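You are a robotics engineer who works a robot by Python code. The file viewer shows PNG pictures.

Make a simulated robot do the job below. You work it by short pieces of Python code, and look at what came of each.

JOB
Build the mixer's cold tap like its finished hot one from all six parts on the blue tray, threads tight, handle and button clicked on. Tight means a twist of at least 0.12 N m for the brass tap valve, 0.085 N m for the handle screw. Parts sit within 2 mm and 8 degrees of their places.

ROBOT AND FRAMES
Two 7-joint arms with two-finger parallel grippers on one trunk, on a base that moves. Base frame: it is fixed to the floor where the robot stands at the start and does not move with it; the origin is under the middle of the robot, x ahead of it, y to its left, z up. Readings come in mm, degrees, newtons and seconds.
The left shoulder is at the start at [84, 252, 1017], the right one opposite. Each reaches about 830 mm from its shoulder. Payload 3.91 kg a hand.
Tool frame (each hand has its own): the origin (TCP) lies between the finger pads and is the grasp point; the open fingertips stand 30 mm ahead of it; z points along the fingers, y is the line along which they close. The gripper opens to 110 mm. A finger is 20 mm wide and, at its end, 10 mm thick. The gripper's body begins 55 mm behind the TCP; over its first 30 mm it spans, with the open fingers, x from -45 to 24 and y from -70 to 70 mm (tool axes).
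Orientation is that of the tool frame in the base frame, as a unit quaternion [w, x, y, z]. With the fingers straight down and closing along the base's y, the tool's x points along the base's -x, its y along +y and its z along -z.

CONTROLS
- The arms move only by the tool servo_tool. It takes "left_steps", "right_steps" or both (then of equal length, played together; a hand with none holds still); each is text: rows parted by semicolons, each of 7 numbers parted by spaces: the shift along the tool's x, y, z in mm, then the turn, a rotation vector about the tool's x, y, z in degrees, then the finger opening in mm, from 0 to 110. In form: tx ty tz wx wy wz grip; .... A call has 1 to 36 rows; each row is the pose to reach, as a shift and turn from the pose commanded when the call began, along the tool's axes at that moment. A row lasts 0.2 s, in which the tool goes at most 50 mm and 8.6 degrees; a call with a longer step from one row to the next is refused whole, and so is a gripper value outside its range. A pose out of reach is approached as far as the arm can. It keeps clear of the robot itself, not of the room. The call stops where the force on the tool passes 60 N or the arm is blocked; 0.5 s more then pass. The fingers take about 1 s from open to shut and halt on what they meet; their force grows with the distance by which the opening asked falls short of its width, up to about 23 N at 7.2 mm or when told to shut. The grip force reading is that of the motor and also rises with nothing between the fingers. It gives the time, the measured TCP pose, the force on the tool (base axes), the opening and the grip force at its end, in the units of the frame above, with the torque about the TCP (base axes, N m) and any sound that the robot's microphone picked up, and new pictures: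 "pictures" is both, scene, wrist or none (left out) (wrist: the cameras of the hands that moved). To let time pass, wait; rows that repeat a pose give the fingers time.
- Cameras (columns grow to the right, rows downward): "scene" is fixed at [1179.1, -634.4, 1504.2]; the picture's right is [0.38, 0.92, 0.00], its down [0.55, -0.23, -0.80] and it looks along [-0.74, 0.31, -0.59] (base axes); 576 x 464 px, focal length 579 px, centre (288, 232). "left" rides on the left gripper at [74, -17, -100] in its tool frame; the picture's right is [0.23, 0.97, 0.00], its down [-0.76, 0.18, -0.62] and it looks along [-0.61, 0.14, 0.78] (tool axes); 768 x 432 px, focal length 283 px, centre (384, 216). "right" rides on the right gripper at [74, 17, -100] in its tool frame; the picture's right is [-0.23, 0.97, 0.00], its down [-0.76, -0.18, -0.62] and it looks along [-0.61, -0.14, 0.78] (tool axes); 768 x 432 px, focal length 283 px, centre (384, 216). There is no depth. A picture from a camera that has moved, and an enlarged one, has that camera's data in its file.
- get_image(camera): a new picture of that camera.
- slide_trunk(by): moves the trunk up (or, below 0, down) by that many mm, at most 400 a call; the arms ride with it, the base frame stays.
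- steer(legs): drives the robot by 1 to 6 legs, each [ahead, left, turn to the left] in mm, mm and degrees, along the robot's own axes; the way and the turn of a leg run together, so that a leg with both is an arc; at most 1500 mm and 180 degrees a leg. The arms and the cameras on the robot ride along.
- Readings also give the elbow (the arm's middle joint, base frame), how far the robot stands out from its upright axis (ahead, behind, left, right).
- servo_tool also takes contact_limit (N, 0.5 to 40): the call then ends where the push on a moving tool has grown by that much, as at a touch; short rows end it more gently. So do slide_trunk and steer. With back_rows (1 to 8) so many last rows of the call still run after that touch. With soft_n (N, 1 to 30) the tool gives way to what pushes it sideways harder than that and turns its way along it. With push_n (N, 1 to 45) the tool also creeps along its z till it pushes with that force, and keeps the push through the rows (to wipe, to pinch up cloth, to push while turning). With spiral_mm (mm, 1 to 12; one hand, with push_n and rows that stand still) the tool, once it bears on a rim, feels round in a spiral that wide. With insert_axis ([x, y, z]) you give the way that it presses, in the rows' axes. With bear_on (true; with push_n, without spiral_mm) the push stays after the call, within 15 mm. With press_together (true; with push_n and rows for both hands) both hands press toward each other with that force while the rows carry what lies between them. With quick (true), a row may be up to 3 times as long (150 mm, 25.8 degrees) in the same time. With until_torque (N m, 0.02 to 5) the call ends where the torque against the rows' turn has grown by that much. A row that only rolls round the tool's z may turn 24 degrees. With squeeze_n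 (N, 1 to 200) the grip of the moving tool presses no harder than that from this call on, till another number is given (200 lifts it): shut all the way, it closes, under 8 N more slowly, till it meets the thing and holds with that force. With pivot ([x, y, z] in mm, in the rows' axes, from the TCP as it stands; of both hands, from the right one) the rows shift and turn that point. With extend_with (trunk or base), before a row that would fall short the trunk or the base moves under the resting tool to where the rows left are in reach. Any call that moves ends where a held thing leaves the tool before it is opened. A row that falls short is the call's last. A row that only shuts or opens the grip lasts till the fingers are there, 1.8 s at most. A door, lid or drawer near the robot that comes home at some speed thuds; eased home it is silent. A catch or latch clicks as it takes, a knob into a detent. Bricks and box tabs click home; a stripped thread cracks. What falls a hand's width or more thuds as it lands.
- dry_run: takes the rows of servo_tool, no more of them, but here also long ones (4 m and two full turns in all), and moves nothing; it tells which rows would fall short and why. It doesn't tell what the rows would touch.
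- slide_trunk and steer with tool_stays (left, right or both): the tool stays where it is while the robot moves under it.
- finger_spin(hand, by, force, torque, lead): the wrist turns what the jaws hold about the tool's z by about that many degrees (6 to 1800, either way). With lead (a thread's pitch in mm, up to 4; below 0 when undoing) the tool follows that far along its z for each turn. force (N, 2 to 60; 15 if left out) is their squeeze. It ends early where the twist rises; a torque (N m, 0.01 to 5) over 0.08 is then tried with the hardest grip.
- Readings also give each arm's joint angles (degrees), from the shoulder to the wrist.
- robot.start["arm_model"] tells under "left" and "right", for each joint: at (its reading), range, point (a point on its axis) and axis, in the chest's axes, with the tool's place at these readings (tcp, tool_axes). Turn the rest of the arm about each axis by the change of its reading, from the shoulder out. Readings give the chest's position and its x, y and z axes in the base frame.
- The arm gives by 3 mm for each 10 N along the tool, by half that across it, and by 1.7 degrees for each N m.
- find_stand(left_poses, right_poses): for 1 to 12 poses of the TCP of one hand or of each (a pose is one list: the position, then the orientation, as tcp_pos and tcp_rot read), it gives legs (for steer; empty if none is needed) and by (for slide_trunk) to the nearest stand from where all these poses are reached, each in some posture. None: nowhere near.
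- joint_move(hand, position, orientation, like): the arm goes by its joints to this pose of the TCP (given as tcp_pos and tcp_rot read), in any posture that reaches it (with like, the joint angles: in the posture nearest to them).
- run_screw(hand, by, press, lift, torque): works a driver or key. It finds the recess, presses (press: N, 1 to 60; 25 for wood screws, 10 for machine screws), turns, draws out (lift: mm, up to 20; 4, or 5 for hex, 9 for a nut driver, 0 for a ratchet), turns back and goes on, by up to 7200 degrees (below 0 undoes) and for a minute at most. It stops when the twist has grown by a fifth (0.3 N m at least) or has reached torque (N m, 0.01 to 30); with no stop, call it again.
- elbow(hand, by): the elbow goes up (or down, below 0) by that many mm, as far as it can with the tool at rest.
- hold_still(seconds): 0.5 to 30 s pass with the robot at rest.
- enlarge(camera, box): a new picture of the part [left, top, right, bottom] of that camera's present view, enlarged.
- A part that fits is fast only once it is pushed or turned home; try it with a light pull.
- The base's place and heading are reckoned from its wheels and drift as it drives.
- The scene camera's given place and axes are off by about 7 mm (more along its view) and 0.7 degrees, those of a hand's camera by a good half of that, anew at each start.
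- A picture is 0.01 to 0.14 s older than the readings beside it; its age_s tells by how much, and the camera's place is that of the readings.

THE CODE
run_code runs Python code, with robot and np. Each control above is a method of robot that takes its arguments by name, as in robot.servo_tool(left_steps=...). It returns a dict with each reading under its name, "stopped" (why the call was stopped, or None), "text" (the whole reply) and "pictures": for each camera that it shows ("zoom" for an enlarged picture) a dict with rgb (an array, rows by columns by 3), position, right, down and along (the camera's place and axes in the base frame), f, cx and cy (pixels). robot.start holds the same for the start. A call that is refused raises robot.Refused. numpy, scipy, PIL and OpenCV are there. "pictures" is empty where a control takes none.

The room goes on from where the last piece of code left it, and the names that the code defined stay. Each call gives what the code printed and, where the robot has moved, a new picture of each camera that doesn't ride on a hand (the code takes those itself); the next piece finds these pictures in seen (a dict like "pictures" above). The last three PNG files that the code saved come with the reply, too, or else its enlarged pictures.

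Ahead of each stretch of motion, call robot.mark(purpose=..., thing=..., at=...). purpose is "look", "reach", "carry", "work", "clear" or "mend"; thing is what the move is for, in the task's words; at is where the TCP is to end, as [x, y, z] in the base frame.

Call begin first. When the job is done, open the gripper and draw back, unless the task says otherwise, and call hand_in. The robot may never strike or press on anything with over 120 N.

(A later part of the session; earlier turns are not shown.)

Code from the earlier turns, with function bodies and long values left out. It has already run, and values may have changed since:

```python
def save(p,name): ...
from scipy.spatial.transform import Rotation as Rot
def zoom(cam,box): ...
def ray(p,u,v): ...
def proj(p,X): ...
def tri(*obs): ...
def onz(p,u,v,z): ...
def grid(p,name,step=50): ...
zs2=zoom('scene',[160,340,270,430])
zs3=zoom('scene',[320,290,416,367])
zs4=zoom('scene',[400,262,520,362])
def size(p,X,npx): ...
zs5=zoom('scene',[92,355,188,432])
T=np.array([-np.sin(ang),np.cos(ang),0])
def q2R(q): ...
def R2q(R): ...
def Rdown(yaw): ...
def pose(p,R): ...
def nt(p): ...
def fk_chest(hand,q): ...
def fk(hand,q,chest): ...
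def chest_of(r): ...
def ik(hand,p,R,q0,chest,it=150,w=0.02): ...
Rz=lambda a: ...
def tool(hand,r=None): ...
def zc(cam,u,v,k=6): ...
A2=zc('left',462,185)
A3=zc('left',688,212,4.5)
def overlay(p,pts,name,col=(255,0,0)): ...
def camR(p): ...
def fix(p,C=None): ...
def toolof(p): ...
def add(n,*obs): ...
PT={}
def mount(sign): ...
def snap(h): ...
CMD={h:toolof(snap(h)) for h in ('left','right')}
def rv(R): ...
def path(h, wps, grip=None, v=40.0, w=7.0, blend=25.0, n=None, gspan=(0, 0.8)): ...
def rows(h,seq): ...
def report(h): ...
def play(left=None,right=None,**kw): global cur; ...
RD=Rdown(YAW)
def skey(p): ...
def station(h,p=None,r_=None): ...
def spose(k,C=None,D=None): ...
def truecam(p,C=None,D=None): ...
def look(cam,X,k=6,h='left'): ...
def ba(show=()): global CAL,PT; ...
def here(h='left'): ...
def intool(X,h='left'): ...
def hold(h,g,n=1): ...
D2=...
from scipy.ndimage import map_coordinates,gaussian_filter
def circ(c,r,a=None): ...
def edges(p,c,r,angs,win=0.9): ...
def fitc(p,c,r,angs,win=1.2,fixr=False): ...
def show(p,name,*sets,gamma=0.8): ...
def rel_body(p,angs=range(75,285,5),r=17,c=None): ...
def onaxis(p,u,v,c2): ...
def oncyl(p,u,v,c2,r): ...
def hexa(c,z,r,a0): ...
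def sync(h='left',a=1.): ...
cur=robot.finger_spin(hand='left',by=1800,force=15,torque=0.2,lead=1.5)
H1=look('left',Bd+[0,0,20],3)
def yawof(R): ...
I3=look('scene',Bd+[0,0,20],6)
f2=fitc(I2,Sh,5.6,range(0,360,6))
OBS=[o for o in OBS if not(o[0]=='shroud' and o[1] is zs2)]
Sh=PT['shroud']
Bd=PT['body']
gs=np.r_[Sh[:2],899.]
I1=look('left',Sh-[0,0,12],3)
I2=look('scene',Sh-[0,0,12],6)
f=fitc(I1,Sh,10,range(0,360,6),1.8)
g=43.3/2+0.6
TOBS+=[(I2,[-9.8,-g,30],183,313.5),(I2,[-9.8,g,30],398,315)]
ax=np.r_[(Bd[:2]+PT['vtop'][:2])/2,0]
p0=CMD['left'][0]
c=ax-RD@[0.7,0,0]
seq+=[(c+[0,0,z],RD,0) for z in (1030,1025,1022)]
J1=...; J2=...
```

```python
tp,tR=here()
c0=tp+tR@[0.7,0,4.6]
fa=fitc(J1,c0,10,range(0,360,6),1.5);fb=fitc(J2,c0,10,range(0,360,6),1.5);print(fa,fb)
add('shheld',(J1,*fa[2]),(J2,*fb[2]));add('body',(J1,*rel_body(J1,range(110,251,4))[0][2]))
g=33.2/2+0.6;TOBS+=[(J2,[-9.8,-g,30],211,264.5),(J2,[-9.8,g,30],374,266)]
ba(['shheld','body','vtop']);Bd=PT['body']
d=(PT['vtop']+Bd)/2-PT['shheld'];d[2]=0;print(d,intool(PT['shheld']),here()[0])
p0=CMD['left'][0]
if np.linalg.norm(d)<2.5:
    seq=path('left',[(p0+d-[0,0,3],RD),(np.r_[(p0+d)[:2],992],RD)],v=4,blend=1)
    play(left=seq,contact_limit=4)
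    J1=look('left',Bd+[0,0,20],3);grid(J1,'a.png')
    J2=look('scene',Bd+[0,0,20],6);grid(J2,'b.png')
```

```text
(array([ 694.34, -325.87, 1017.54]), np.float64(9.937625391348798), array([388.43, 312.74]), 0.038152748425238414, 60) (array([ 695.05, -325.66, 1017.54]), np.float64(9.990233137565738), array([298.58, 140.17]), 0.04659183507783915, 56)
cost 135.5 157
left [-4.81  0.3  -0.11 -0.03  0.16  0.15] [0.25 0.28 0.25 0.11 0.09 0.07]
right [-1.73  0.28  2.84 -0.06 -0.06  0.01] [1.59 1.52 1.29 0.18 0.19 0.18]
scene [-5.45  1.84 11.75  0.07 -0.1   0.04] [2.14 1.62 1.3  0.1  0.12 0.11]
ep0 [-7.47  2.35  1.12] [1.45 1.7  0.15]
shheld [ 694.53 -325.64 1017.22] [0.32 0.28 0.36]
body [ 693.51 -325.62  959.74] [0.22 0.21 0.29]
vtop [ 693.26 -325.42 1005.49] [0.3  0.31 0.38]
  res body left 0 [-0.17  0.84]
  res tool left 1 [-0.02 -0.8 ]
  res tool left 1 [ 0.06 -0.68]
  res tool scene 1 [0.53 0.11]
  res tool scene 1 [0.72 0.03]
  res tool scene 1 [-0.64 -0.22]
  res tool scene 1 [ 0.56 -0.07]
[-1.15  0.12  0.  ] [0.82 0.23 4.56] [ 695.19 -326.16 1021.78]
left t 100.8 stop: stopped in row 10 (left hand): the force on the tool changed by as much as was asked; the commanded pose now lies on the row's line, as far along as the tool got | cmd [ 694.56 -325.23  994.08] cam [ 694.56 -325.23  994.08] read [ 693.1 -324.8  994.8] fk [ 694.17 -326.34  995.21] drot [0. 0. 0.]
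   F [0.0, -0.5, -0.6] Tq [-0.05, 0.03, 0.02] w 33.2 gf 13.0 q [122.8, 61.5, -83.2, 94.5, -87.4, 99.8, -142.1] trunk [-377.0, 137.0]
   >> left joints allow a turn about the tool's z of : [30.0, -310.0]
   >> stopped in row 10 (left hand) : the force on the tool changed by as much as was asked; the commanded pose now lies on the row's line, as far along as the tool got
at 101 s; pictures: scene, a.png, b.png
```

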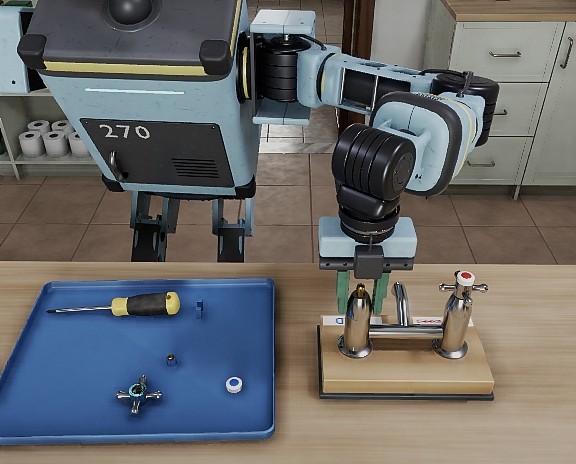

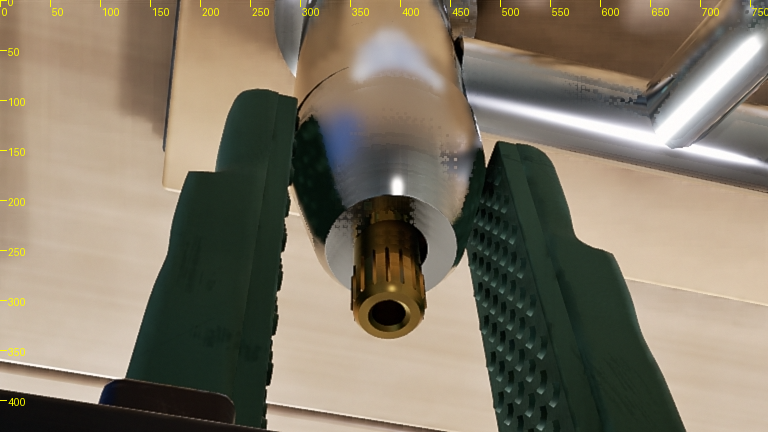

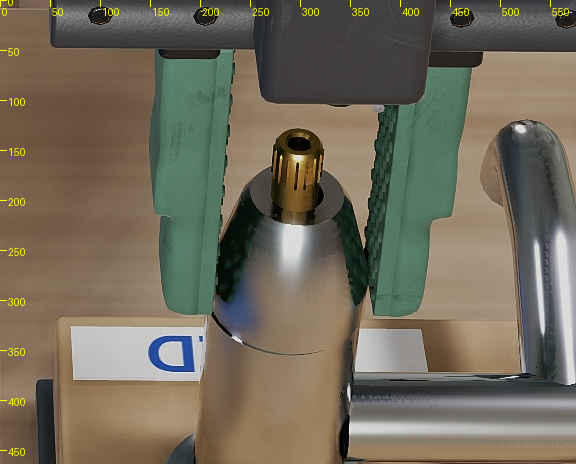

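```python
add('vtop',(J1,389,315))
for n,a,b in [('hotL',(210,120),(632,344)),('hotFar',(325,186),(628,407)),('hotNear',(281,57),(762,296))]:
    print(n,tri((fix(zs4),*a),(fix(A3),*b)))
for n,a,b in [('hotL',(210,120),(632,344))]: zz=tri((fix(zs4),*a),(fix(A3),*b))[0][2]
for z in (zz,999,1001):
    a=onz(fix(zs4),210,120,z);b=onz(fix(zs4),399,120.5,z);print(z,(a+b)/2,np.degrees(np.arctan2(*(b-a)[[1,0]]))-90,np.linalg.norm(b-a))
a=onz(fix(zs5),162,243,873);b=onz(fix(zs5),398,243,873);print((a+b)/2,np.degrees(np.arctan2(*(b-a)[[1,0]]))-90,np.linalg.norm(b-a),PT['handle'])
for n,a,b in [('L',(164,244),(217,268)),('R',(396,243),(381,290)),('near',(307,148),(321,206)),('far',(257,343),(275,348))]:
    print(n,tri((fix(zs5),*a),(fix(A2),*b)))
K=look('left',PT['vtop']-[0,0,5],6);grid(K,'a.png')
vt=onz(fix(J1),389,315,PT['vtop'][2])
an=np.arange(100,260,1.);uv=proj(fix(K),circ(vt-[0,0,7],5.1,an))
pr=map_coordinates(K['rgb'].astype(float).sum(2),[uv[:,1],uv[:,0]],order=1)
from scipy.signal import find_peaks
print('grooves',an[find_peaks(-pr,prominence=10)[0]]-22.7)
Hd=PT['handle'];show(zs5,'b.png',circ(Hd,10.75),circ(Hd,7.5),circ(Hd-[0,0,6],7.5),circ(Hd-[0,0,6],2.7))
show(A2,'c.png',circ(Hd,10.75),circ(Hd,7.5),circ(Hd-[0,0,6],2.7))
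```

```text
hotL (array([ 733.14, -228.93, 1002.87]), [0.39106680923936177, 0.3910668092395093])
hotFar (array([ 766.42, -215.02, 1002.94]), [0.14025664602409438, 0.14025664602422663])
hotNear (array([ 719.58, -197.71, 1003.17]), [1.9844085708836208, 1.984408570883624])
1002.8718226963283 [ 742.31 -204.48 1002.87] -21.628316422021925 51.584009510555845
999 [ 738.92 -201.29  999.  ] -21.628316422022124 51.989229078068014
1001 [ 740.67 -202.94 1001.  ] -21.62831642202194 51.779911865326554
[ 650.31 -618.2   873.  ] -21.37041471879546 51.64351670382591 [ 650.59 -617.73  885.2 ]
L (array([ 641.36, -641.36,  873.08]), [0.5108106223819333, 0.5108106223817445])
R (array([ 660.31, -593.92,  874.05]), [0.6739803532695952, 0.6739803532697808])
near (array([ 626.43, -608.28,  873.14]), [0.1560062069508434, 0.1560062069506815])
far (array([ 675.22, -626.99,  873.71]), [0.14807686646434087, 0.14807686646432752])
grooves [ 84.3  94.3 104.3 111.3 120.3 132.3 149.3 153.3 162.3 171.3 174.3 196.3 206.3 212.3 222.3]
at 101 s; pictures: a.png, b.png, c.png
```

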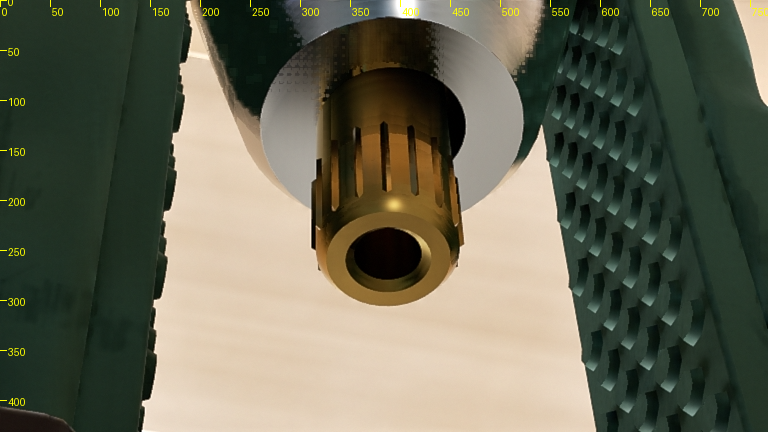

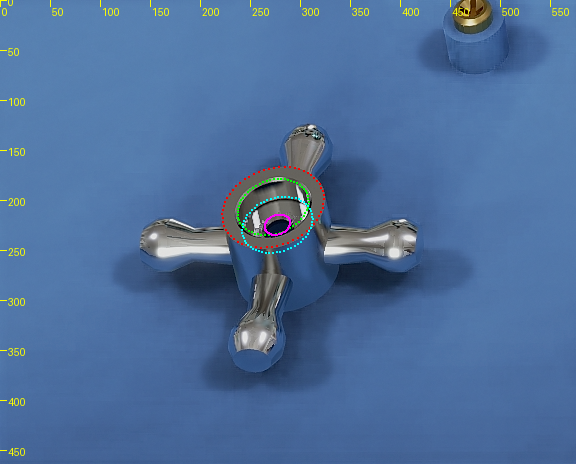

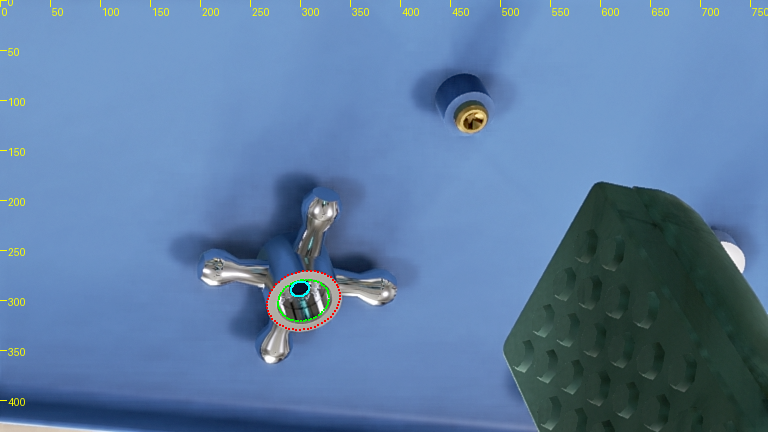

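```python
sync();CMD['left']=(CMD['left'][0],Rot.from_rotvec(np.radians([-0.08,-0.15,-0.1])).as_matrix()@RD)
tp,tR=CMD['left']
robot.mark(purpose='clear',thing='shroud',at=(tp+[0,0,60]).tolist())
play(left=hold('left',44))
RH=Rdown(23.6);gh=np.r_[Hd[:2],908.6]
robot.mark(purpose='reach',thing='handle',at=gh.tolist())
seq=path('left',[(tp+[0,0,72],RD),(gh+[0,0,100],RH),(gh+[0,0,22],RH)],grip=32,gspan=(0.3,0.8),v=34,blend=20)
seq+=[(gh+[0,0,z],RH,32) for z in (18,15)]
play(left=seq)
M1=look('left',Hd-[0,0,5],3);grid(M1,'a.png')
M2=look('scene',Hd,6);grid(M2,'b.png')
M3=look('scene',Bd+[0,0,20],6);show(M3,'c.png',circ(Bd,17),circ(Bd+[0,0,30],10))
f=fitc(M1,Hd,10.75,range(0,360,6),1.8);print(f,intool(f[0]))
```

```text
left t 101.3 stop: None | cmd [ 693.83 -325.02  994.44] cam [ 695.62 -323.06  995.41] read [ 693.8 -324.3  993.9] fk [ 694.13 -325.19  995.2 ] drot [-0.11  0.02  0.02]
   F [0.2, -0.2, 0.7] Tq [-0.01, -0.03, 0.0] w 44.2 gf 0.0 q [122.8, 61.6, -83.2, 94.5, -87.4, 99.9, -142.3] trunk [-377.0, 137.0]
   >> left_mean force : [-0.28, -0.08, 0.23]
   >> right_mean force : [-0.14, -0.19, 0.12]
   >> left joints allow a turn about the tool's z of : [30.0, -310.0]
left t 105.4 stop: None | cmd [ 650.59 -617.73  923.6 ] cam [ 651.63 -615.5   923.06] read [ 649.7 -616.8  922.5] fk [ 650.75 -617.14  922.7 ] drot [ 0.11 -0.17 -0.11]
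   F [-0.3, -0.6, 0.8] Tq [0.01, -0.01, -0.02] w 33.5 gf 0.1 q [117.0, 17.9, -87.2, 68.3, -92.6, 91.6, -79.6] trunk [-377.0, 137.0]
   >> left joints allow a turn about the tool's z of : [90.0, -250.0]
(array([ 650.79, -617.58,  885.2 ]), np.float64(10.974935411572869), array([383.15, 230.54]), 0.037700276672316235, 60) [ 0.6  -1.35 37.58]
at 105 s; pictures: scene, a.png, b.png, c.png
```

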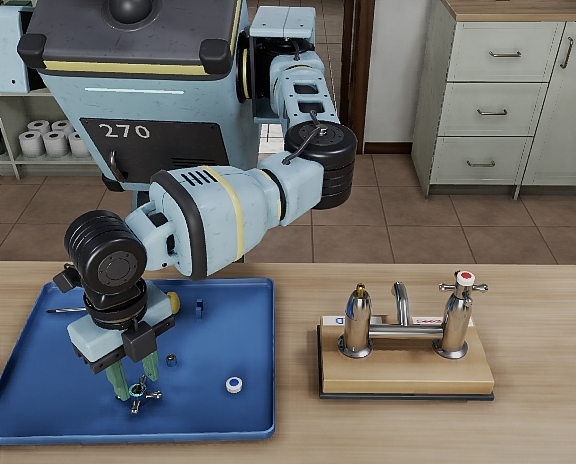

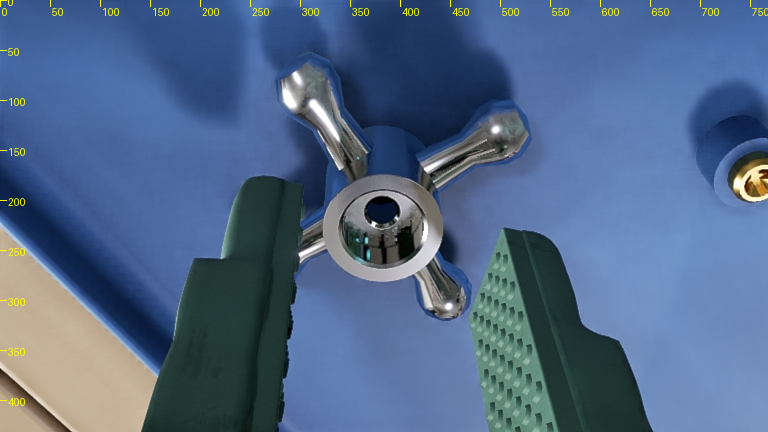

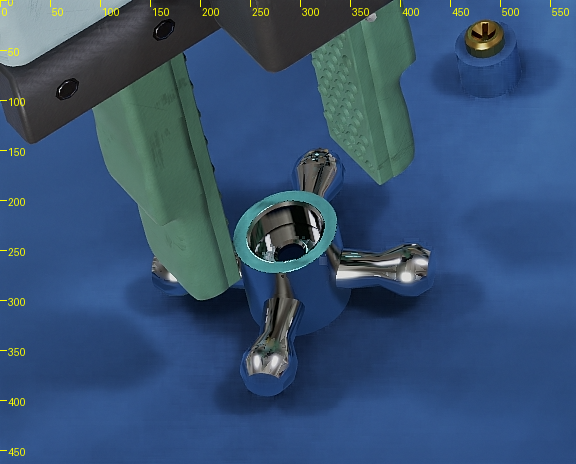

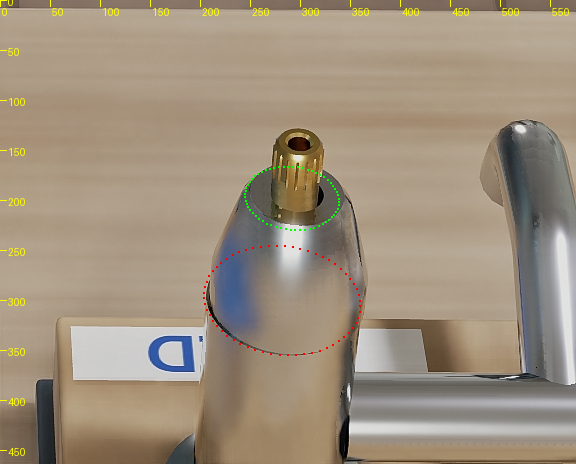

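```python
print('shroud',fitc(M3,Bd+[0,0,30]+T*0.8,10,range(-110,111,5),0.9,fixr=True),Bd,PT['vtop'])
f2=fitc(M2,Hd,11,range(0,360,6));print(f2)
OBS=[o for o in OBS if not(o[0]=='handle' and o[1] is zs5)]
add('handle',(M1,*f[2]),(M2,*f2[2]))
g=33.5/2+0.6;TOBS+=[(M2,[-9.8,-g,30],241,279),(M2,[-9.8,g,30],380,186)]
M4=look('left',PT['screw'],6);grid(M4,'c.png')
ba(['handle','body','vtop','screw']);Hd=PT['handle'];Bd=PT['body']
d=Hd+[0,0,23.6]-here()[0];print(d,here()[0])
p0=CMD['left'][0]
play(left=path('left',[(p0+d,RH)],grip=29,v=4.5),contact_limit=4)
M1=look('left',Hd-[0,0,5],3);grid(M1,'a.png')
M2=look('scene',Hd,6);grid(M2,'b.png')
f=fitc(M1,Hd,11,range(0,360,6),1.8,fixr=True);print(f,intool(f[0]))
```

```text
shroud (array([ 692.52, -323.96,  989.74]), np.float64(10.0), array([297.26, 193.71]), 0.08954227533483206, 43) [ 693.51 -325.62  959.74] [ 693.26 -325.42 1005.49]
(array([ 650.51, -617.76,  885.2 ]), np.float64(10.974189234119734), array([285.47, 231.17]), 0.05980253990080442, 60)
cost 136.7 165
left [-4.82  0.3  -0.11 -0.03  0.17  0.14] [0.24 0.28 0.25 0.11 0.09 0.07]
right [-1.7   0.27  2.89 -0.06 -0.06  0.01] [1.59 1.51 1.29 0.18 0.19 0.18]
scene [-5.3   2.09 11.89  0.08 -0.11  0.04] [2.13 1.57 1.25 0.1  0.12 0.11]
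ep0 [-7.64  2.11  1.14] [1.44 1.67 0.15]
handle [ 650.62 -617.68  885.2 ] [0.32 0.26 0.36]
body [ 693.48 -325.6   959.71] [0.22 0.2  0.29]
vtop [ 693.2  -325.37 1005.38] [0.27 0.27 0.34]
screw [ 604.2  -565.31  878.64] [0.33 0.27 0.36]
  res body left 0 [-0.18  0.84]
  res tool left 1 [-0.02 -0.8 ]
  res tool left 1 [ 0.05 -0.69]
  res tool scene 1 [0.52 0.11]
  res tool scene 1 [0.71 0.03]
  res tool scene 1 [-0.64 -0.22]
  res tool scene 1 [ 0.56 -0.07]
[  0.17  -1.34 -14.14] [ 650.45 -616.35  922.94]
left t 107.0 stop: None | cmd [ 650.76 -619.06  909.46] cam [ 652.17 -619.22  907.68] read [ 650.7 -620.6  909.4] fk [ 651.54 -620.71  909.88] drot [ 0.09 -0.19 -0.11]
   F [0.2, 0.3, 0.1] Tq [0.02, 0.03, 0.01] w 30.4 gf 0.2 q [115.9, 17.2, -87.6, 67.2, -93.3, 90.4, -80.0] trunk [-377.0, 137.0]
   >> left joints allow a turn about the tool's z of : [90.0, -250.0]
(array([ 650.  , -618.79,  885.2 ]), np.float64(11.0), array([381.29, 225.05]), 0.1048041764738663, 60) [ 0.96  1.61 23.33]
at 107 s; pictures: scene, c.png, a.png, b.png
```

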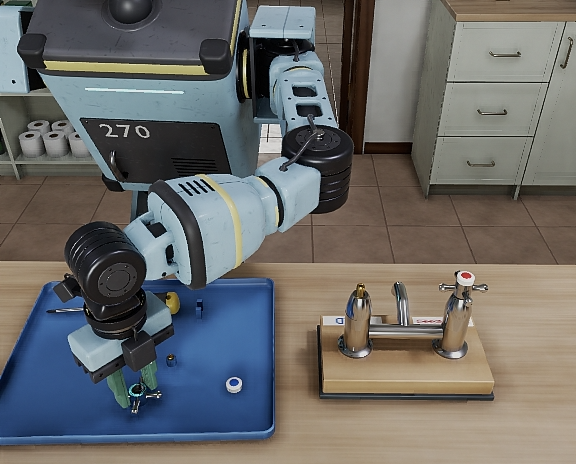

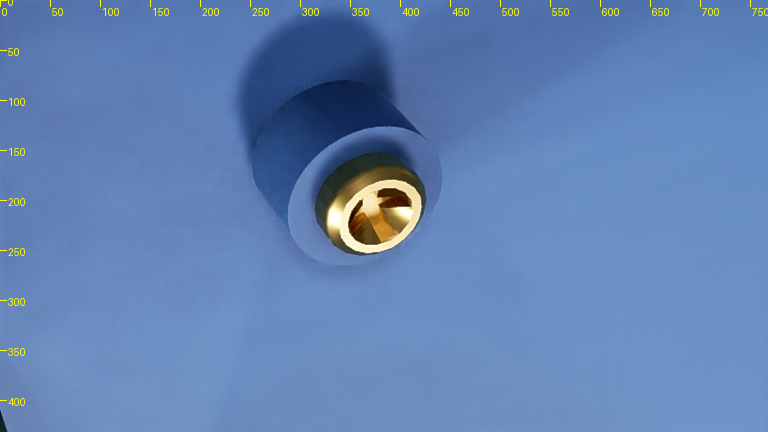

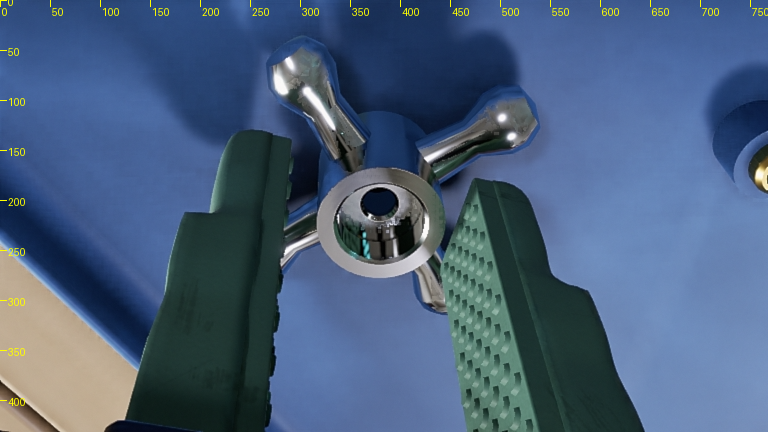

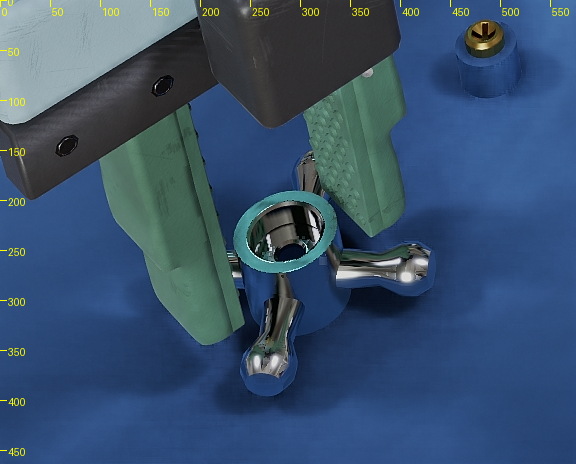

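```python
add('screw',(M4,381,216));add('handle',(M1,*f[2]))
play(left=hold('left',0),squeeze_n=200)
M1=look('left',Hd-[0,0,5],3)
f=fitc(M1,here()[0]+here()[1]@[0.9,0,23.3],11,range(0,360,6),1.5,fixr=True);hoff=intool(f[0]);print(f,hoff)
vt=PT['vtop'];RH2=Rdown(20.5)
robot.mark(purpose='carry',thing='handle',at=[vt[0],vt[1],1038])
p0=CMD['left'][0];c=np.r_[vt[:2],0]-RH2@[hoff[0],0.2,0]
seq=path('left',[(np.r_[p0[:2],985],RH),(c+[0,0,1115],RH2),(c+[0,0,1068],RH2)],blend=45,v=38)
seq+=[(c+[0,0,z],RH2,0) for z in (1063,1059,1056)]
print(np.array([s[0] for s in seq]).round())
if 19<cur['left_width']<24:
    play(left=seq)
    N1=look('left',vt-[0,0,5],3);grid(N1,'a.png')
    N2=look('scene',vt-[0,0,5],6);grid(N2,'b.png')
    N3=look('left',vt-[0,0,28],6);show(N3,'c.png',circ(Bd,17),circ(Bd+[0,0,30],10))
```

```text
left t 107.6 stop: None | cmd [ 650.76 -619.06  909.46] cam [ 651.25 -618.77  909.9 ] read [ 651.4 -619.1  907.9] fk [ 650.77 -620.18  908.98] drot [ 0.11 -0.2  -0.18]
   F [0.0, -0.3, -0.3] Tq [0.07, 0.04, 0.05] w 20.7 gf 23.3 q [115.8, 17.3, -87.6, 67.4, -93.3, 90.4, -79.9] trunk [-377.0, 137.0]
   >> left_mean force : [-0.12, 0.07, -0.27]
   >> right_mean force : [0.16, 0.02, 0.17]
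   >> left joints allow a turn about the tool's z of : [90.0, -250.0]
(array([ 651.03, -619.04,  885.6 ]), np.float64(11.0), array([377.42, 229.08]), 0.10899327986358642, 55) [ 0.4   0.03 23.3 ]
[[ 651. -619.  921.]
 [ 651. -619.  948.]
 [ 652. -610.  980.]
 [ 656. -584. 1000.]
 [ 661. -550. 1015.]
 [ 666. -516. 1030.]
 [ 671. -482. 1045.]
 [ 676. -449. 1061.]
 [ 681. -415. 1076.]
 [ 686. -381. 1091.]
 [ 691. -347. 1106.]
 [ 694. -326. 1100.]
 [ 694. -325. 1077.]
 [ 694. -325. 1068.]
 [ 694. -325. 1063.]
 [ 694. -325. 1059.]
 [ 694. -325. 1056.]]
left t 111.4 stop: None | cmd [ 693.64 -325.41 1056.  ] cam [ 692.95 -325.85 1056.94] read [ 691.4 -327.  1055.4] fk [ 691.03 -326.75 1055.84] drot [ 0.08 -0.16  0.21]
   F [0.1, 0.7, -0.7] Tq [0.01, 0.0, -0.04] w 20.7 gf 23.1 q [138.7, 59.3, -94.9, 91.4, -79.6, 102.0, -100.1] trunk [-377.0, 137.0]
   >> left joints allow a turn about the tool's z of : [70.0, -270.0]
at 111 s; pictures: scene, a.png, b.png, c.png
```

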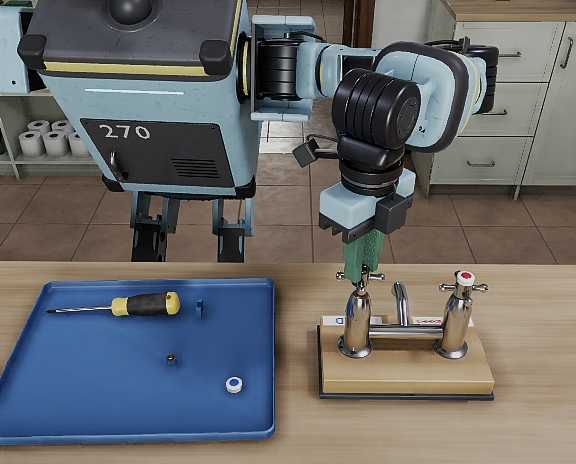

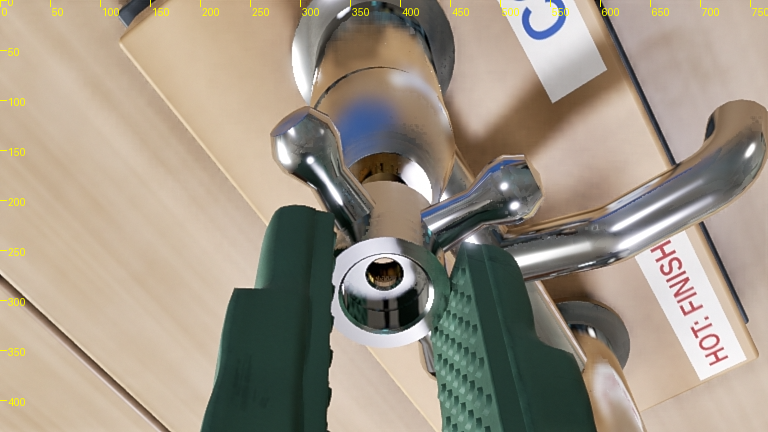

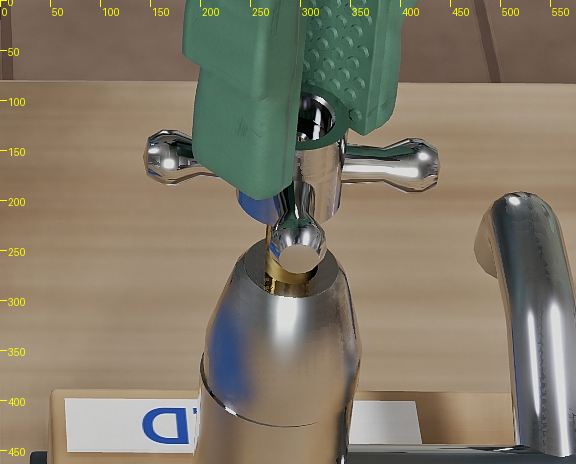

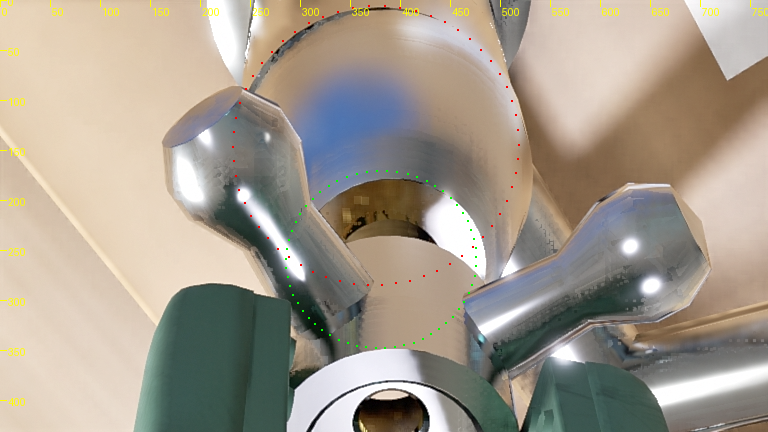

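```python
import cv2
def corner(p,u,v,w=7):
    g_=cv2.cvtColor(p['rgb'],cv2.COLOR_RGB2GRAY).astype(np.float32) if False else p['rgb'][...,2].astype(np.float32)
    c=cv2.cornerSubPix(g_,np.array([[[u-.5,v-.5]]],np.float32),(w,w),(-1,-1),(3,50,0.01))[0,0]+.5
    if np.hypot(c[0]-u,c[1]-v)>3: print('corner moved',u,v,c);return (p,u,v)
    return (p,float(c[0]),float(c[1]))
add('labA',corner(N1,554,103),corner(H1,570,137),corner(A3,296,47))
add('labB',corner(N1,606,69),corner(H1,640,117),(A3,335,4),corner(zs3,366,161))
add('bcor',(N1,119.5,42),(D2,110,251),(J1,162,190))
tp,tR=here()
fa=fitc(N1,tp+tR@hoff,11,list(range(-20,50,4))+list(range(160,250,4)),1.2,fixr=True);print(fa,intool(fa[0]))
g=20.7/2+0.6;TOBS+=[(N2,[-9.8,-g,30],292,187),(N2,[-9.8,g,30],364,135)]
add('hL',(N2,169,157));
fs=fitc(N3,onz(fix(N3),391,266,989.7),10,range(150,290,4),0.8,fixr=True);print(fs)
fs2=fitc(M3,Bd+[0,0,30]+T*0.8,10,range(-110,111,5),0.9,fixr=True)
OBS=[o for o in OBS if o[0]!='hL']
add('shtop',(N3,*fs[2]),(M3,*fs2[2]))
ba(['body','vtop','shtop','labA','labB','bcor']);Bd=PT['body'];vt=PT['vtop']
tp,tR=here();print(tp,rv(tR@RH2.T));hb=tp+tR@[hoff[0],0.1,44];print('handle bottom',hb,'d',vt-hb)
show(N2,'a.png',circ(hb,11),circ(tp+tR@[hoff[0],0.1,23.3],11),circ(vt-[0,0,10],5),circ(PT['shtop'],10))
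```

```text
(array([ 691.89, -326.43, 1032.87]), np.float64(11.0), array([386.7 , 295.54]), 0.12682910127731617, 34) [ 0.33  0.09 23.3 ]
(array([ 693.58, -324.34,  989.7 ]), np.float64(10.0), array([391.08, 269.98]), 0.02332965518846919, 35)
cost 150.8 185
left [-4.81  0.27 -0.17 -0.05  0.16  0.16] [0.23 0.26 0.24 0.1  0.08 0.07]
right [-1.84  0.28  2.81 -0.06 -0.07  0.03] [1.58 1.51 1.28 0.18 0.19 0.18]
scene [-5.19  1.96 11.87  0.07 -0.13  0.06] [2.09 1.47 1.21 0.09 0.12 0.1 ]
ep0 [-7.8   2.08  1.15] [1.37 1.64 0.14]
body [ 693.5  -325.63  959.7 ] [0.21 0.19 0.27]
vtop [ 693.2  -325.38 1005.33] [0.26 0.25 0.31]
shtop [ 693.38 -324.58  990.56] [0.29 0.28 0.39]
labA [ 674.25 -272.17  896.27] [0.38 0.56 0.85]
labB [ 657.55 -265.19  895.79] [0.29 0.34 0.44]
bcor [ 730.95 -389.69  897.03] [0.89 0.53 1.82]
  res body left 0 [-0.18  0.86]
  res tool left 1 [-0.02 -0.82]
  res tool left 1 [ 0.05 -0.7 ]
  res tool scene 1 [0.54 0.1 ]
  res tool scene 1 [0.72 0.02]
  res tool scene 1 [-0.64 -0.22]
  res tool scene 1 [ 0.57 -0.07]
  res tool scene 1 [ 0.1  -0.56]
  res tool scene 1 [-0.06  0.55]
[ 692.29 -326.46 1056.15] [ 0.07 -0.14  0.2 ]
handle bottom [ 691.98 -326.46 1012.14] d [ 1.22  1.08 -6.82]
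at 111 s; pictures: a.png
```

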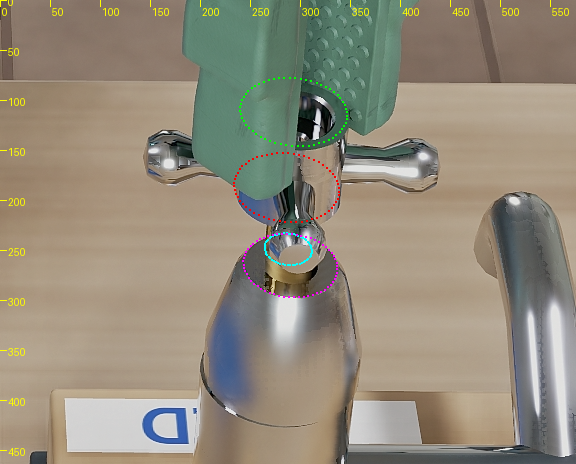

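```python
p0=CMD['left'][0];d=np.array([0.55,0.35,0])
seq=path('left',[(p0+d-[0,0,2],RH2),(np.r_[(p0+d)[:2],1035],RH2)],v=3,blend=1)
play(left=seq,contact_limit=5)
N1=look('left',vt-[0,0,5],3);grid(N1,'a.png')
N2=look('scene',vt-[0,0,5],6);tp,tR=here();show(N2,'b.png',circ(np.r_[vt[:2],tp[2]-44],11),circ(np.r_[vt[:2],tp[2]-23.3],11))
print(tp,intool(vt))
```

```text
left t 113.9 stop: stopped in row 10 (left hand): the force on the tool changed by as much as was asked; the commanded pose now lies on the row's line, as far along as the tool got | cmd [ 694.08 -325.72 1039.38] cam [ 694.08 -325.72 1039.38] read [ 693.5 -325.2 1039.4] fk [ 692.41 -326.04 1039.32] drot [0. 0. 0.]
   F [-2.8, 0.9, -0.8] Tq [0.04, 0.08, 0.0] w 20.7 gf 23.1 q [136.8, 59.9, -95.0, 92.1, -80.6, 100.3, -100.2] trunk [-377.0, 137.0]
   >> left joints allow a turn about the tool's z of : [70.0, -270.0]
   >> heard : snap
   >> stopped in row 10 (left hand) : the force on the tool changed by as much as was asked; the commanded pose now lies on the row's line, as far along as the tool got
[ 693.79 -325.46 1039.39] [ 0.54  0.22 34.06]
at 114 s; pictures: scene, a.png, b.png
```

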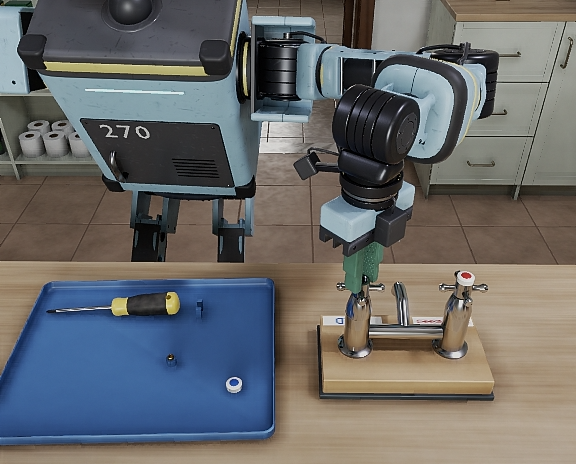

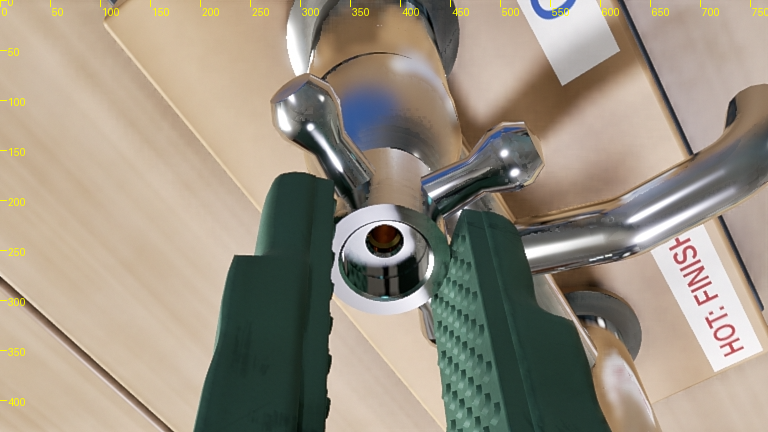

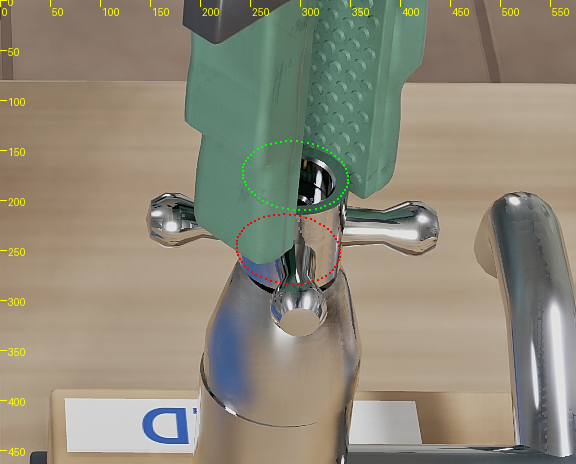

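```python
sync();CMD['left']=(CMD['left'][0],RH2);tp,tR=CMD['left']
robot.mark(purpose='work',thing='handle',at=tp.tolist())
play(left=[(tp-[0,0,z],tR,0) for z in (1.5,3,4,4)])
N4=look('scene',vt-[0,0,5],6)
play(left=[(tp+[0,0,z],tR,0) for z in (-2,0,1.3,1.3,1.3)])
N5=look('scene',vt-[0,0,5],6)
arms=[np.r_[vt[:2],1003]+Rz(-24.5+90*k)@[25.8,0,0] for k in range(4)]
show(N4,'a.png',arms);show(N5,'b.png',arms)
z=look('scene',[742.3,-204.5,1000],6);show(z,'c.png',[np.array([742.3,-204.5,1003])+Rz(-21.6+90*k)@[25.8,0,0] for k in range(4)],circ([742.3,-204.5,990.5],10))
```

```text
left t 114.7 stop: None | cmd [ 693.79 -325.46 1035.39] cam [ 694.03 -325.62 1039.39] read [ 693.4 -325.1 1039.4] fk [ 693.75 -325.45 1040.09] drot [ 0.02 -0.07  0.16]
   F [-2.3, -1.1, 5.8] Tq [0.06, 0.13, 0.01] w 20.7 gf 23.3 q [136.7, 60.0, -94.9, 92.0, -80.7, 100.2, -100.3] trunk [-377.0, 137.0]
   >> left joints allow a turn about the tool's z of : [70.0, -270.0]
left t 115.8 stop: None | cmd [ 693.79 -325.46 1040.69] cam [ 694.03 -324.26 1039.52] read [ 693.7 -325.1 1039.4] fk [ 692.69 -326.48 1040.1 ] drot [ 0.04  0.29 -0.28]
   F [-3.0, -1.3, -3.6] Tq [-0.05, 0.07, 0.1] w 20.7 gf 23.0 q [136.7, 59.9, -94.8, 91.8, -80.4, 100.5, -100.8] trunk [-377.0, 137.0]
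   >> left_mean force : [-3.9, -1.77, -3.93]
   >> right_mean force : [-0.08, -0.24, -0.32]
   >> left joints allow a turn about the tool's z of : [70.0, -270.0]
at 116 s; pictures: scene, a.png, b.png, c.png
```

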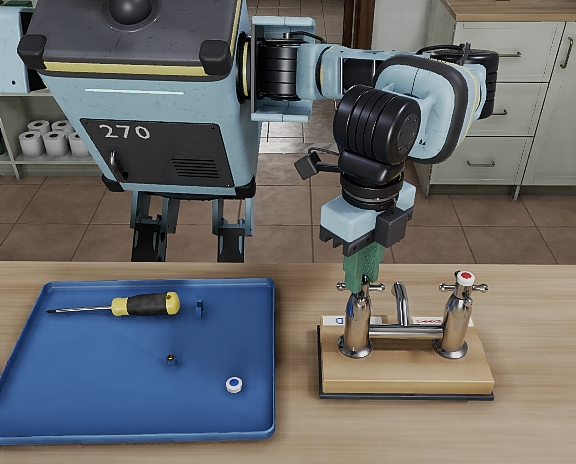

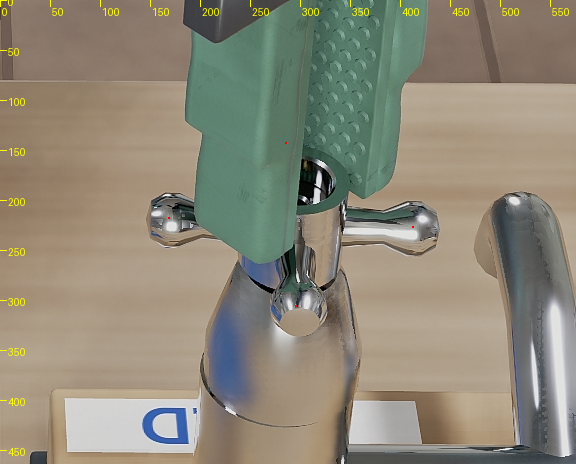

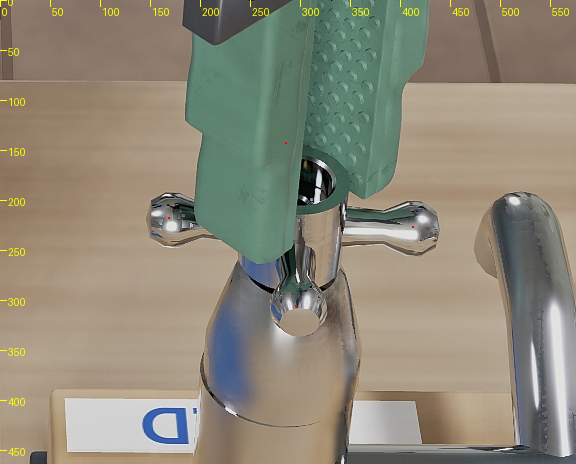

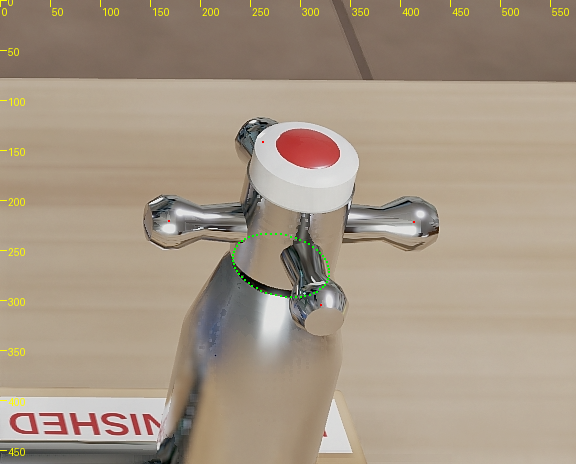

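```python
Sc=PT['screw'];print(Sc)
O1=look('scene',Sc-[0,0,5],6)
def crop(p,u,v,k=3,W=576,H=464):
    w,h=W//k,H//k;x0=int(np.clip(u-w/2,0,p['rgb'].shape[1]-w));y0=int(np.clip(v-h/2,0,p['rgb'].shape[0]-h))
    q=dict(p);q['rgb']=cv2.resize(p['rgb'][y0:y0+h,x0:x0+w],None,fx=k,fy=k,interpolation=cv2.INTER_CUBIC)
    q.update(f=p['f']*k,cx=(p['cx']-x0)*k,cy=(p['cy']-y0)*k);return q
sets=[circ(Sc,3.4),circ(Sc-[0,0,1.5],4.6),circ(Sc-[0,0,3.8],4.6),circ(Sc-[0,0,5.5],7),circ(np.r_[Sc[:2],864.3],7)]
show(crop(O1,288,232,4),'a.png',*sets);show(crop(M4,350,170,2,768,432),'b.png',*sets)
Ht=np.r_[vt[:2],1015.7]
z=look('left',Ht,6);tp,tR=here();f=fitc(z,Ht,11,list(range(-20,50,4))+list(range(160,250,4)),1.2,fixr=True);print(f)
c=f[0];show(z,'c.png',circ(c,11),circ(c,8),circ(c-[0,0,7],3),circ(c-[0,0,10.3],2.5))
```

```text
[ 604.17 -565.45  878.48]
(array([ 693.58, -324.61, 1015.7 ]), np.float64(11.0), array([388.93, 223.78]), 0.08972343840194696, 35)
at 116 s; pictures: a.png, b.png, c.png
```

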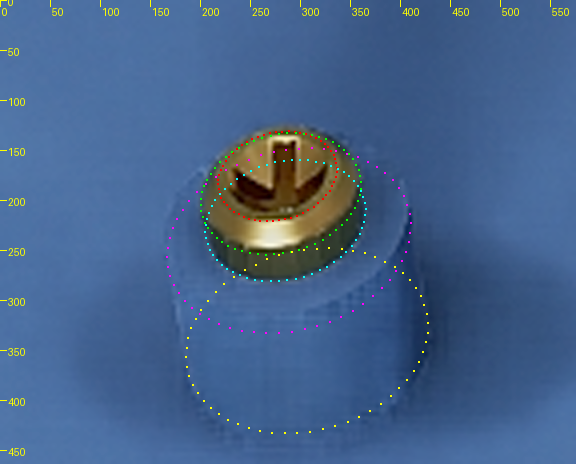

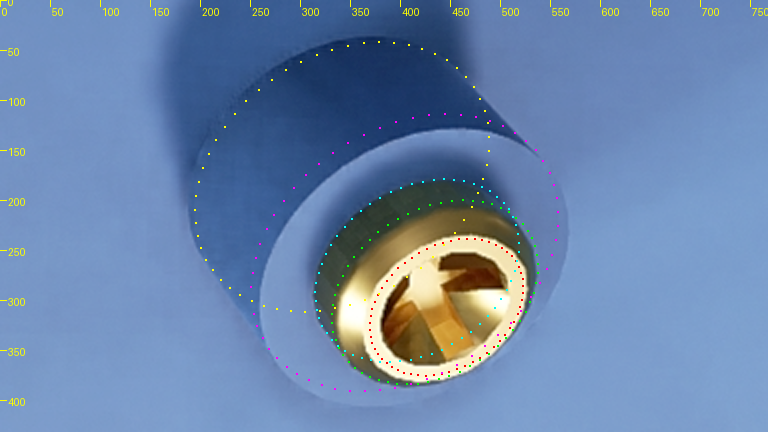

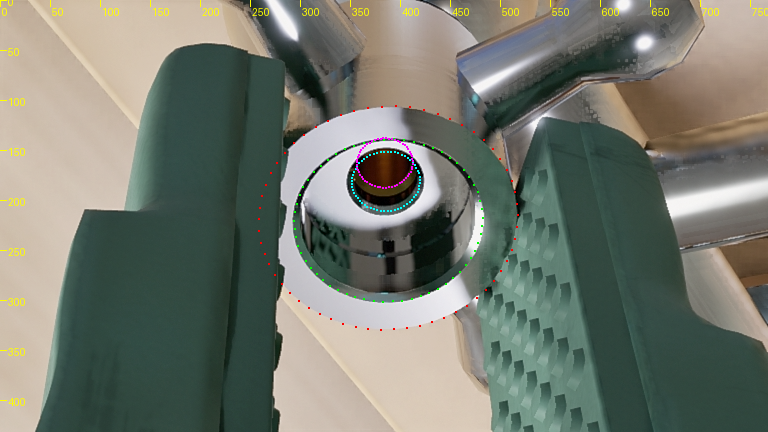

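```python
add('htop',(z,*f[2]))
tp,tR=CMD['left'];tp=tp-[0.4,0.2,1.0]
robot.mark(purpose='clear',thing='handle',at=(tp+[0,0,30]).tolist())
play(left=[(tp,tR,32)]*3)
print(cur['left_width'])
gsc=Sc+[0,0,26.6]
robot.mark(purpose='reach',thing='handle screw',at=gsc.tolist())
seq=path('left',[(tp+[0,0,42],tR),(gsc+[0,0,100],RD),(gsc+[0,0,20],RD)],grip=14,gspan=(0.3,0.8),v=36,blend=18)
seq+=[(gsc+[0,0,z_],RD,14) for z_ in (15,12,10)]
if cur['left_width']>27:
    play(left=seq)
    O2=look('left',Sc+[0,0,3],6);grid(O2,'a.png')
    O3=look('scene',Sc,6);grid(crop(O3,288,222,2),'b.png');O3c=crop(O3,288,222,2)
    O4=look('scene',Ht,6);show(O4,'c.png',circ(Ht,11))
```

```text
left t 116.5 stop: None | cmd [ 693.39 -325.66 1039.69] cam [ 693.9  -325.15 1041.62] read [ 694.5 -325.1 1038.6] fk [ 692.75 -325.57 1040.66] drot [-0.09  0.19 -0.14]
   F [0.1, 0.1, -0.2] Tq [-0.01, 0.0, 0.02] w 31.9 gf 0.0 q [136.7, 60.0, -94.7, 91.8, -80.4, 100.6, -100.9] trunk [-377.0, 137.0]
   >> left_mean force : [0.08, 0.19, 0.07]
   >> right_mean force : [0.03, -0.36, -0.1]
   >> left joints allow a turn about the tool's z of : [70.0, -270.0]
31.9
left t 120.2 stop: None | cmd [ 604.17 -565.45  915.08] cam [ 605.69 -565.81  916.38] read [ 602.8 -566.   916.2] fk [ 603.79 -565.36  916.5 ] drot [0.07 0.08 0.15]
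   F [-0.5, -0.6, -0.7] Tq [0.01, 0.0, 0.03] w 15.1 gf 0.0 q [121.8, 28.6, -95.8, 89.5, -87.1, 85.9, -114.6] trunk [-377.0, 137.0]
   >> left joints allow a turn about the tool's z of : [50.0, -290.0]
at 120 s; pictures: scene, a.png, b.png, c.png
```

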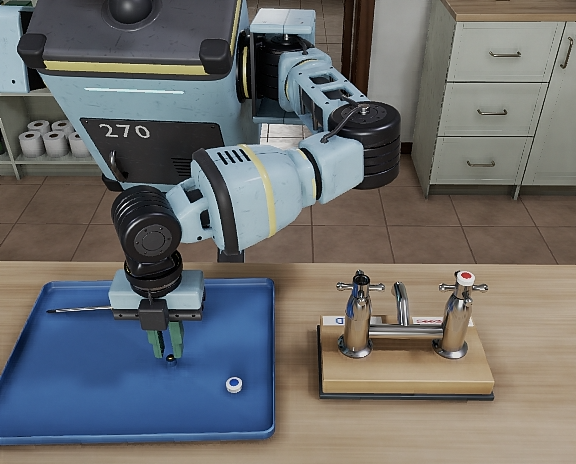

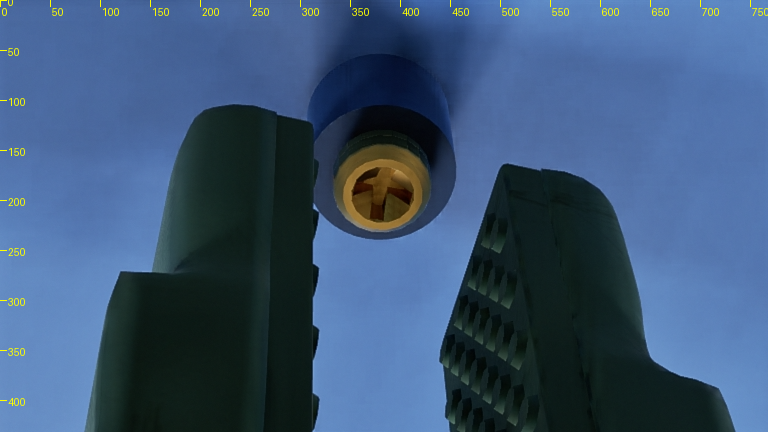

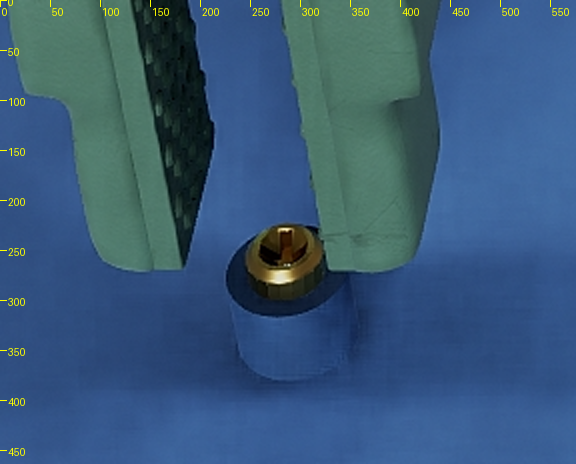

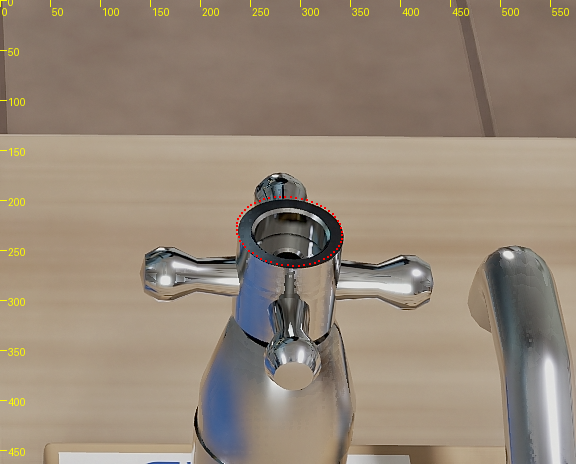

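```python
f=fitc(O4,Ht,11,range(0,360,6),0.9);print(f);add('htop',(O4,*f[2]))
add('screw',(O2,382.5,194.8),(O3c,283,246.5))
fh=fitc(O2,onz(fix(O2),382,173,874.6),7,list(range(-60,100,5))+list(range(150,250,5)),0.7);fh2=fitc(O3,Sc-[0,0,4],7,range(-110,40,5),0.7,fixr=True);print(fh,fh2)
add('holder',(O2,*fh[2]),(O3,*fh2[2]))
g=15.1/2+0.6;TOBS+=[(O3c,[-9.8,-g,30],183,270),(O3c,[-9.8,g,30],329,272)]
ba(['screw','holder','htop','vtop']);Sc=PT['screw'];Ht=PT['htop']
print(here()[0],intool(Sc),intool(PT['holder']))
d=Sc-here()[0];d[2]=0;print(d)
p0=CMD['left'][0]
play(left=path('left',[(p0+0.6*d-[0,0,3],RD),(np.r_[(p0+0.6*d)[:2],902.5],RD)],grip=12.1,gspan=(0,0.3),v=2.2,blend=1),contact_limit=2.5)
O2=look('left',Sc+[0,0,1],6);grid(O2,'a.png')
O3=look('scene',Sc,6);O3c=crop(O3,288,222,2);grid(O3c,'b.png')
print(intool(Sc))
```

```text
(array([ 693.95, -325.53, 1015.7 ]), np.float64(10.984219839605743), array([290.73, 233.62]), 0.04931275266833701, 58)
(array([ 603.81, -565.25,  874.6 ]), np.float64(6.97633052732474), array([381.04, 174.11]), 0.023610844317900614, 52) (array([ 604.02, -565.43,  874.48]), np.float64(7.0), array([287.56, 241.32]), 0.02408385003404856, 30)
cost 155.5 195
left [-4.81  0.27 -0.21 -0.05  0.16  0.16] [0.23 0.26 0.23 0.1  0.08 0.07]
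right [-1.89  0.29  2.77 -0.06 -0.06  0.03] [1.58 1.51 1.27 0.18 0.19 0.18]
scene [-5.17  1.78 11.8   0.05 -0.13  0.06] [2.09 1.46 1.19 0.09 0.12 0.1 ]
ep0 [-7.78  2.2   1.15] [1.37 1.63 0.14]
screw [ 604.07 -565.4   878.58] [0.23 0.2  0.26]
holder [ 604.07 -565.4   874.57] [0.28 0.23 0.35]
htop [ 693.55 -325.12 1015.37] [0.4  0.34 0.49]
vtop [ 693.2  -325.33 1005.36] [0.26 0.25 0.31]
  res body left 0 [-0.18  0.87]
  res tool left 1 [-0.02 -0.82]
  res tool left 1 [ 0.05 -0.7 ]
  res tool scene 1 [0.53 0.1 ]
  res tool scene 1 [0.72 0.02]
  res tool scene 1 [-0.64 -0.21]
  res tool scene 1 [ 0.56 -0.07]
  res tool scene 1 [ 0.1  -0.55]
  res tool scene 1 [-0.07  0.55]
[ 604.49 -566.04  916.28] [ 0.52  0.37 37.7 ] [ 0.5   0.36 41.72]
[-0.43  0.64  0.  ]
left t 122.4 stop: stopped in row 8 (left hand): the force on the tool changed by as much as was asked; the commanded pose now lies on the row's line, as far along as the tool got | cmd [ 606.37 -564.4   905.54] cam [ 606.37 -564.4   905.54] read [ 604.8 -565.   904.6] fk [ 603.98 -565.34  904.56] drot [0. 0. 0.]
   F [0.0, -0.5, 1.0] Tq [0.0, 0.0, -0.04] w 11.9 gf 0.2 q [121.9, 28.7, -97.5, 89.8, -87.1, 84.1, -115.1] trunk [-377.0, 137.0]
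   >> left joints allow a turn about the tool's z of : [50.0, -290.0]
   >> stopped in row 8 (left hand) : the force on the tool changed by as much as was asked; the commanded pose now lies on the row's line, as far along as the tool got
[ 1.09 -1.27 26.48]
at 122 s; pictures: scene, a.png, b.png
```

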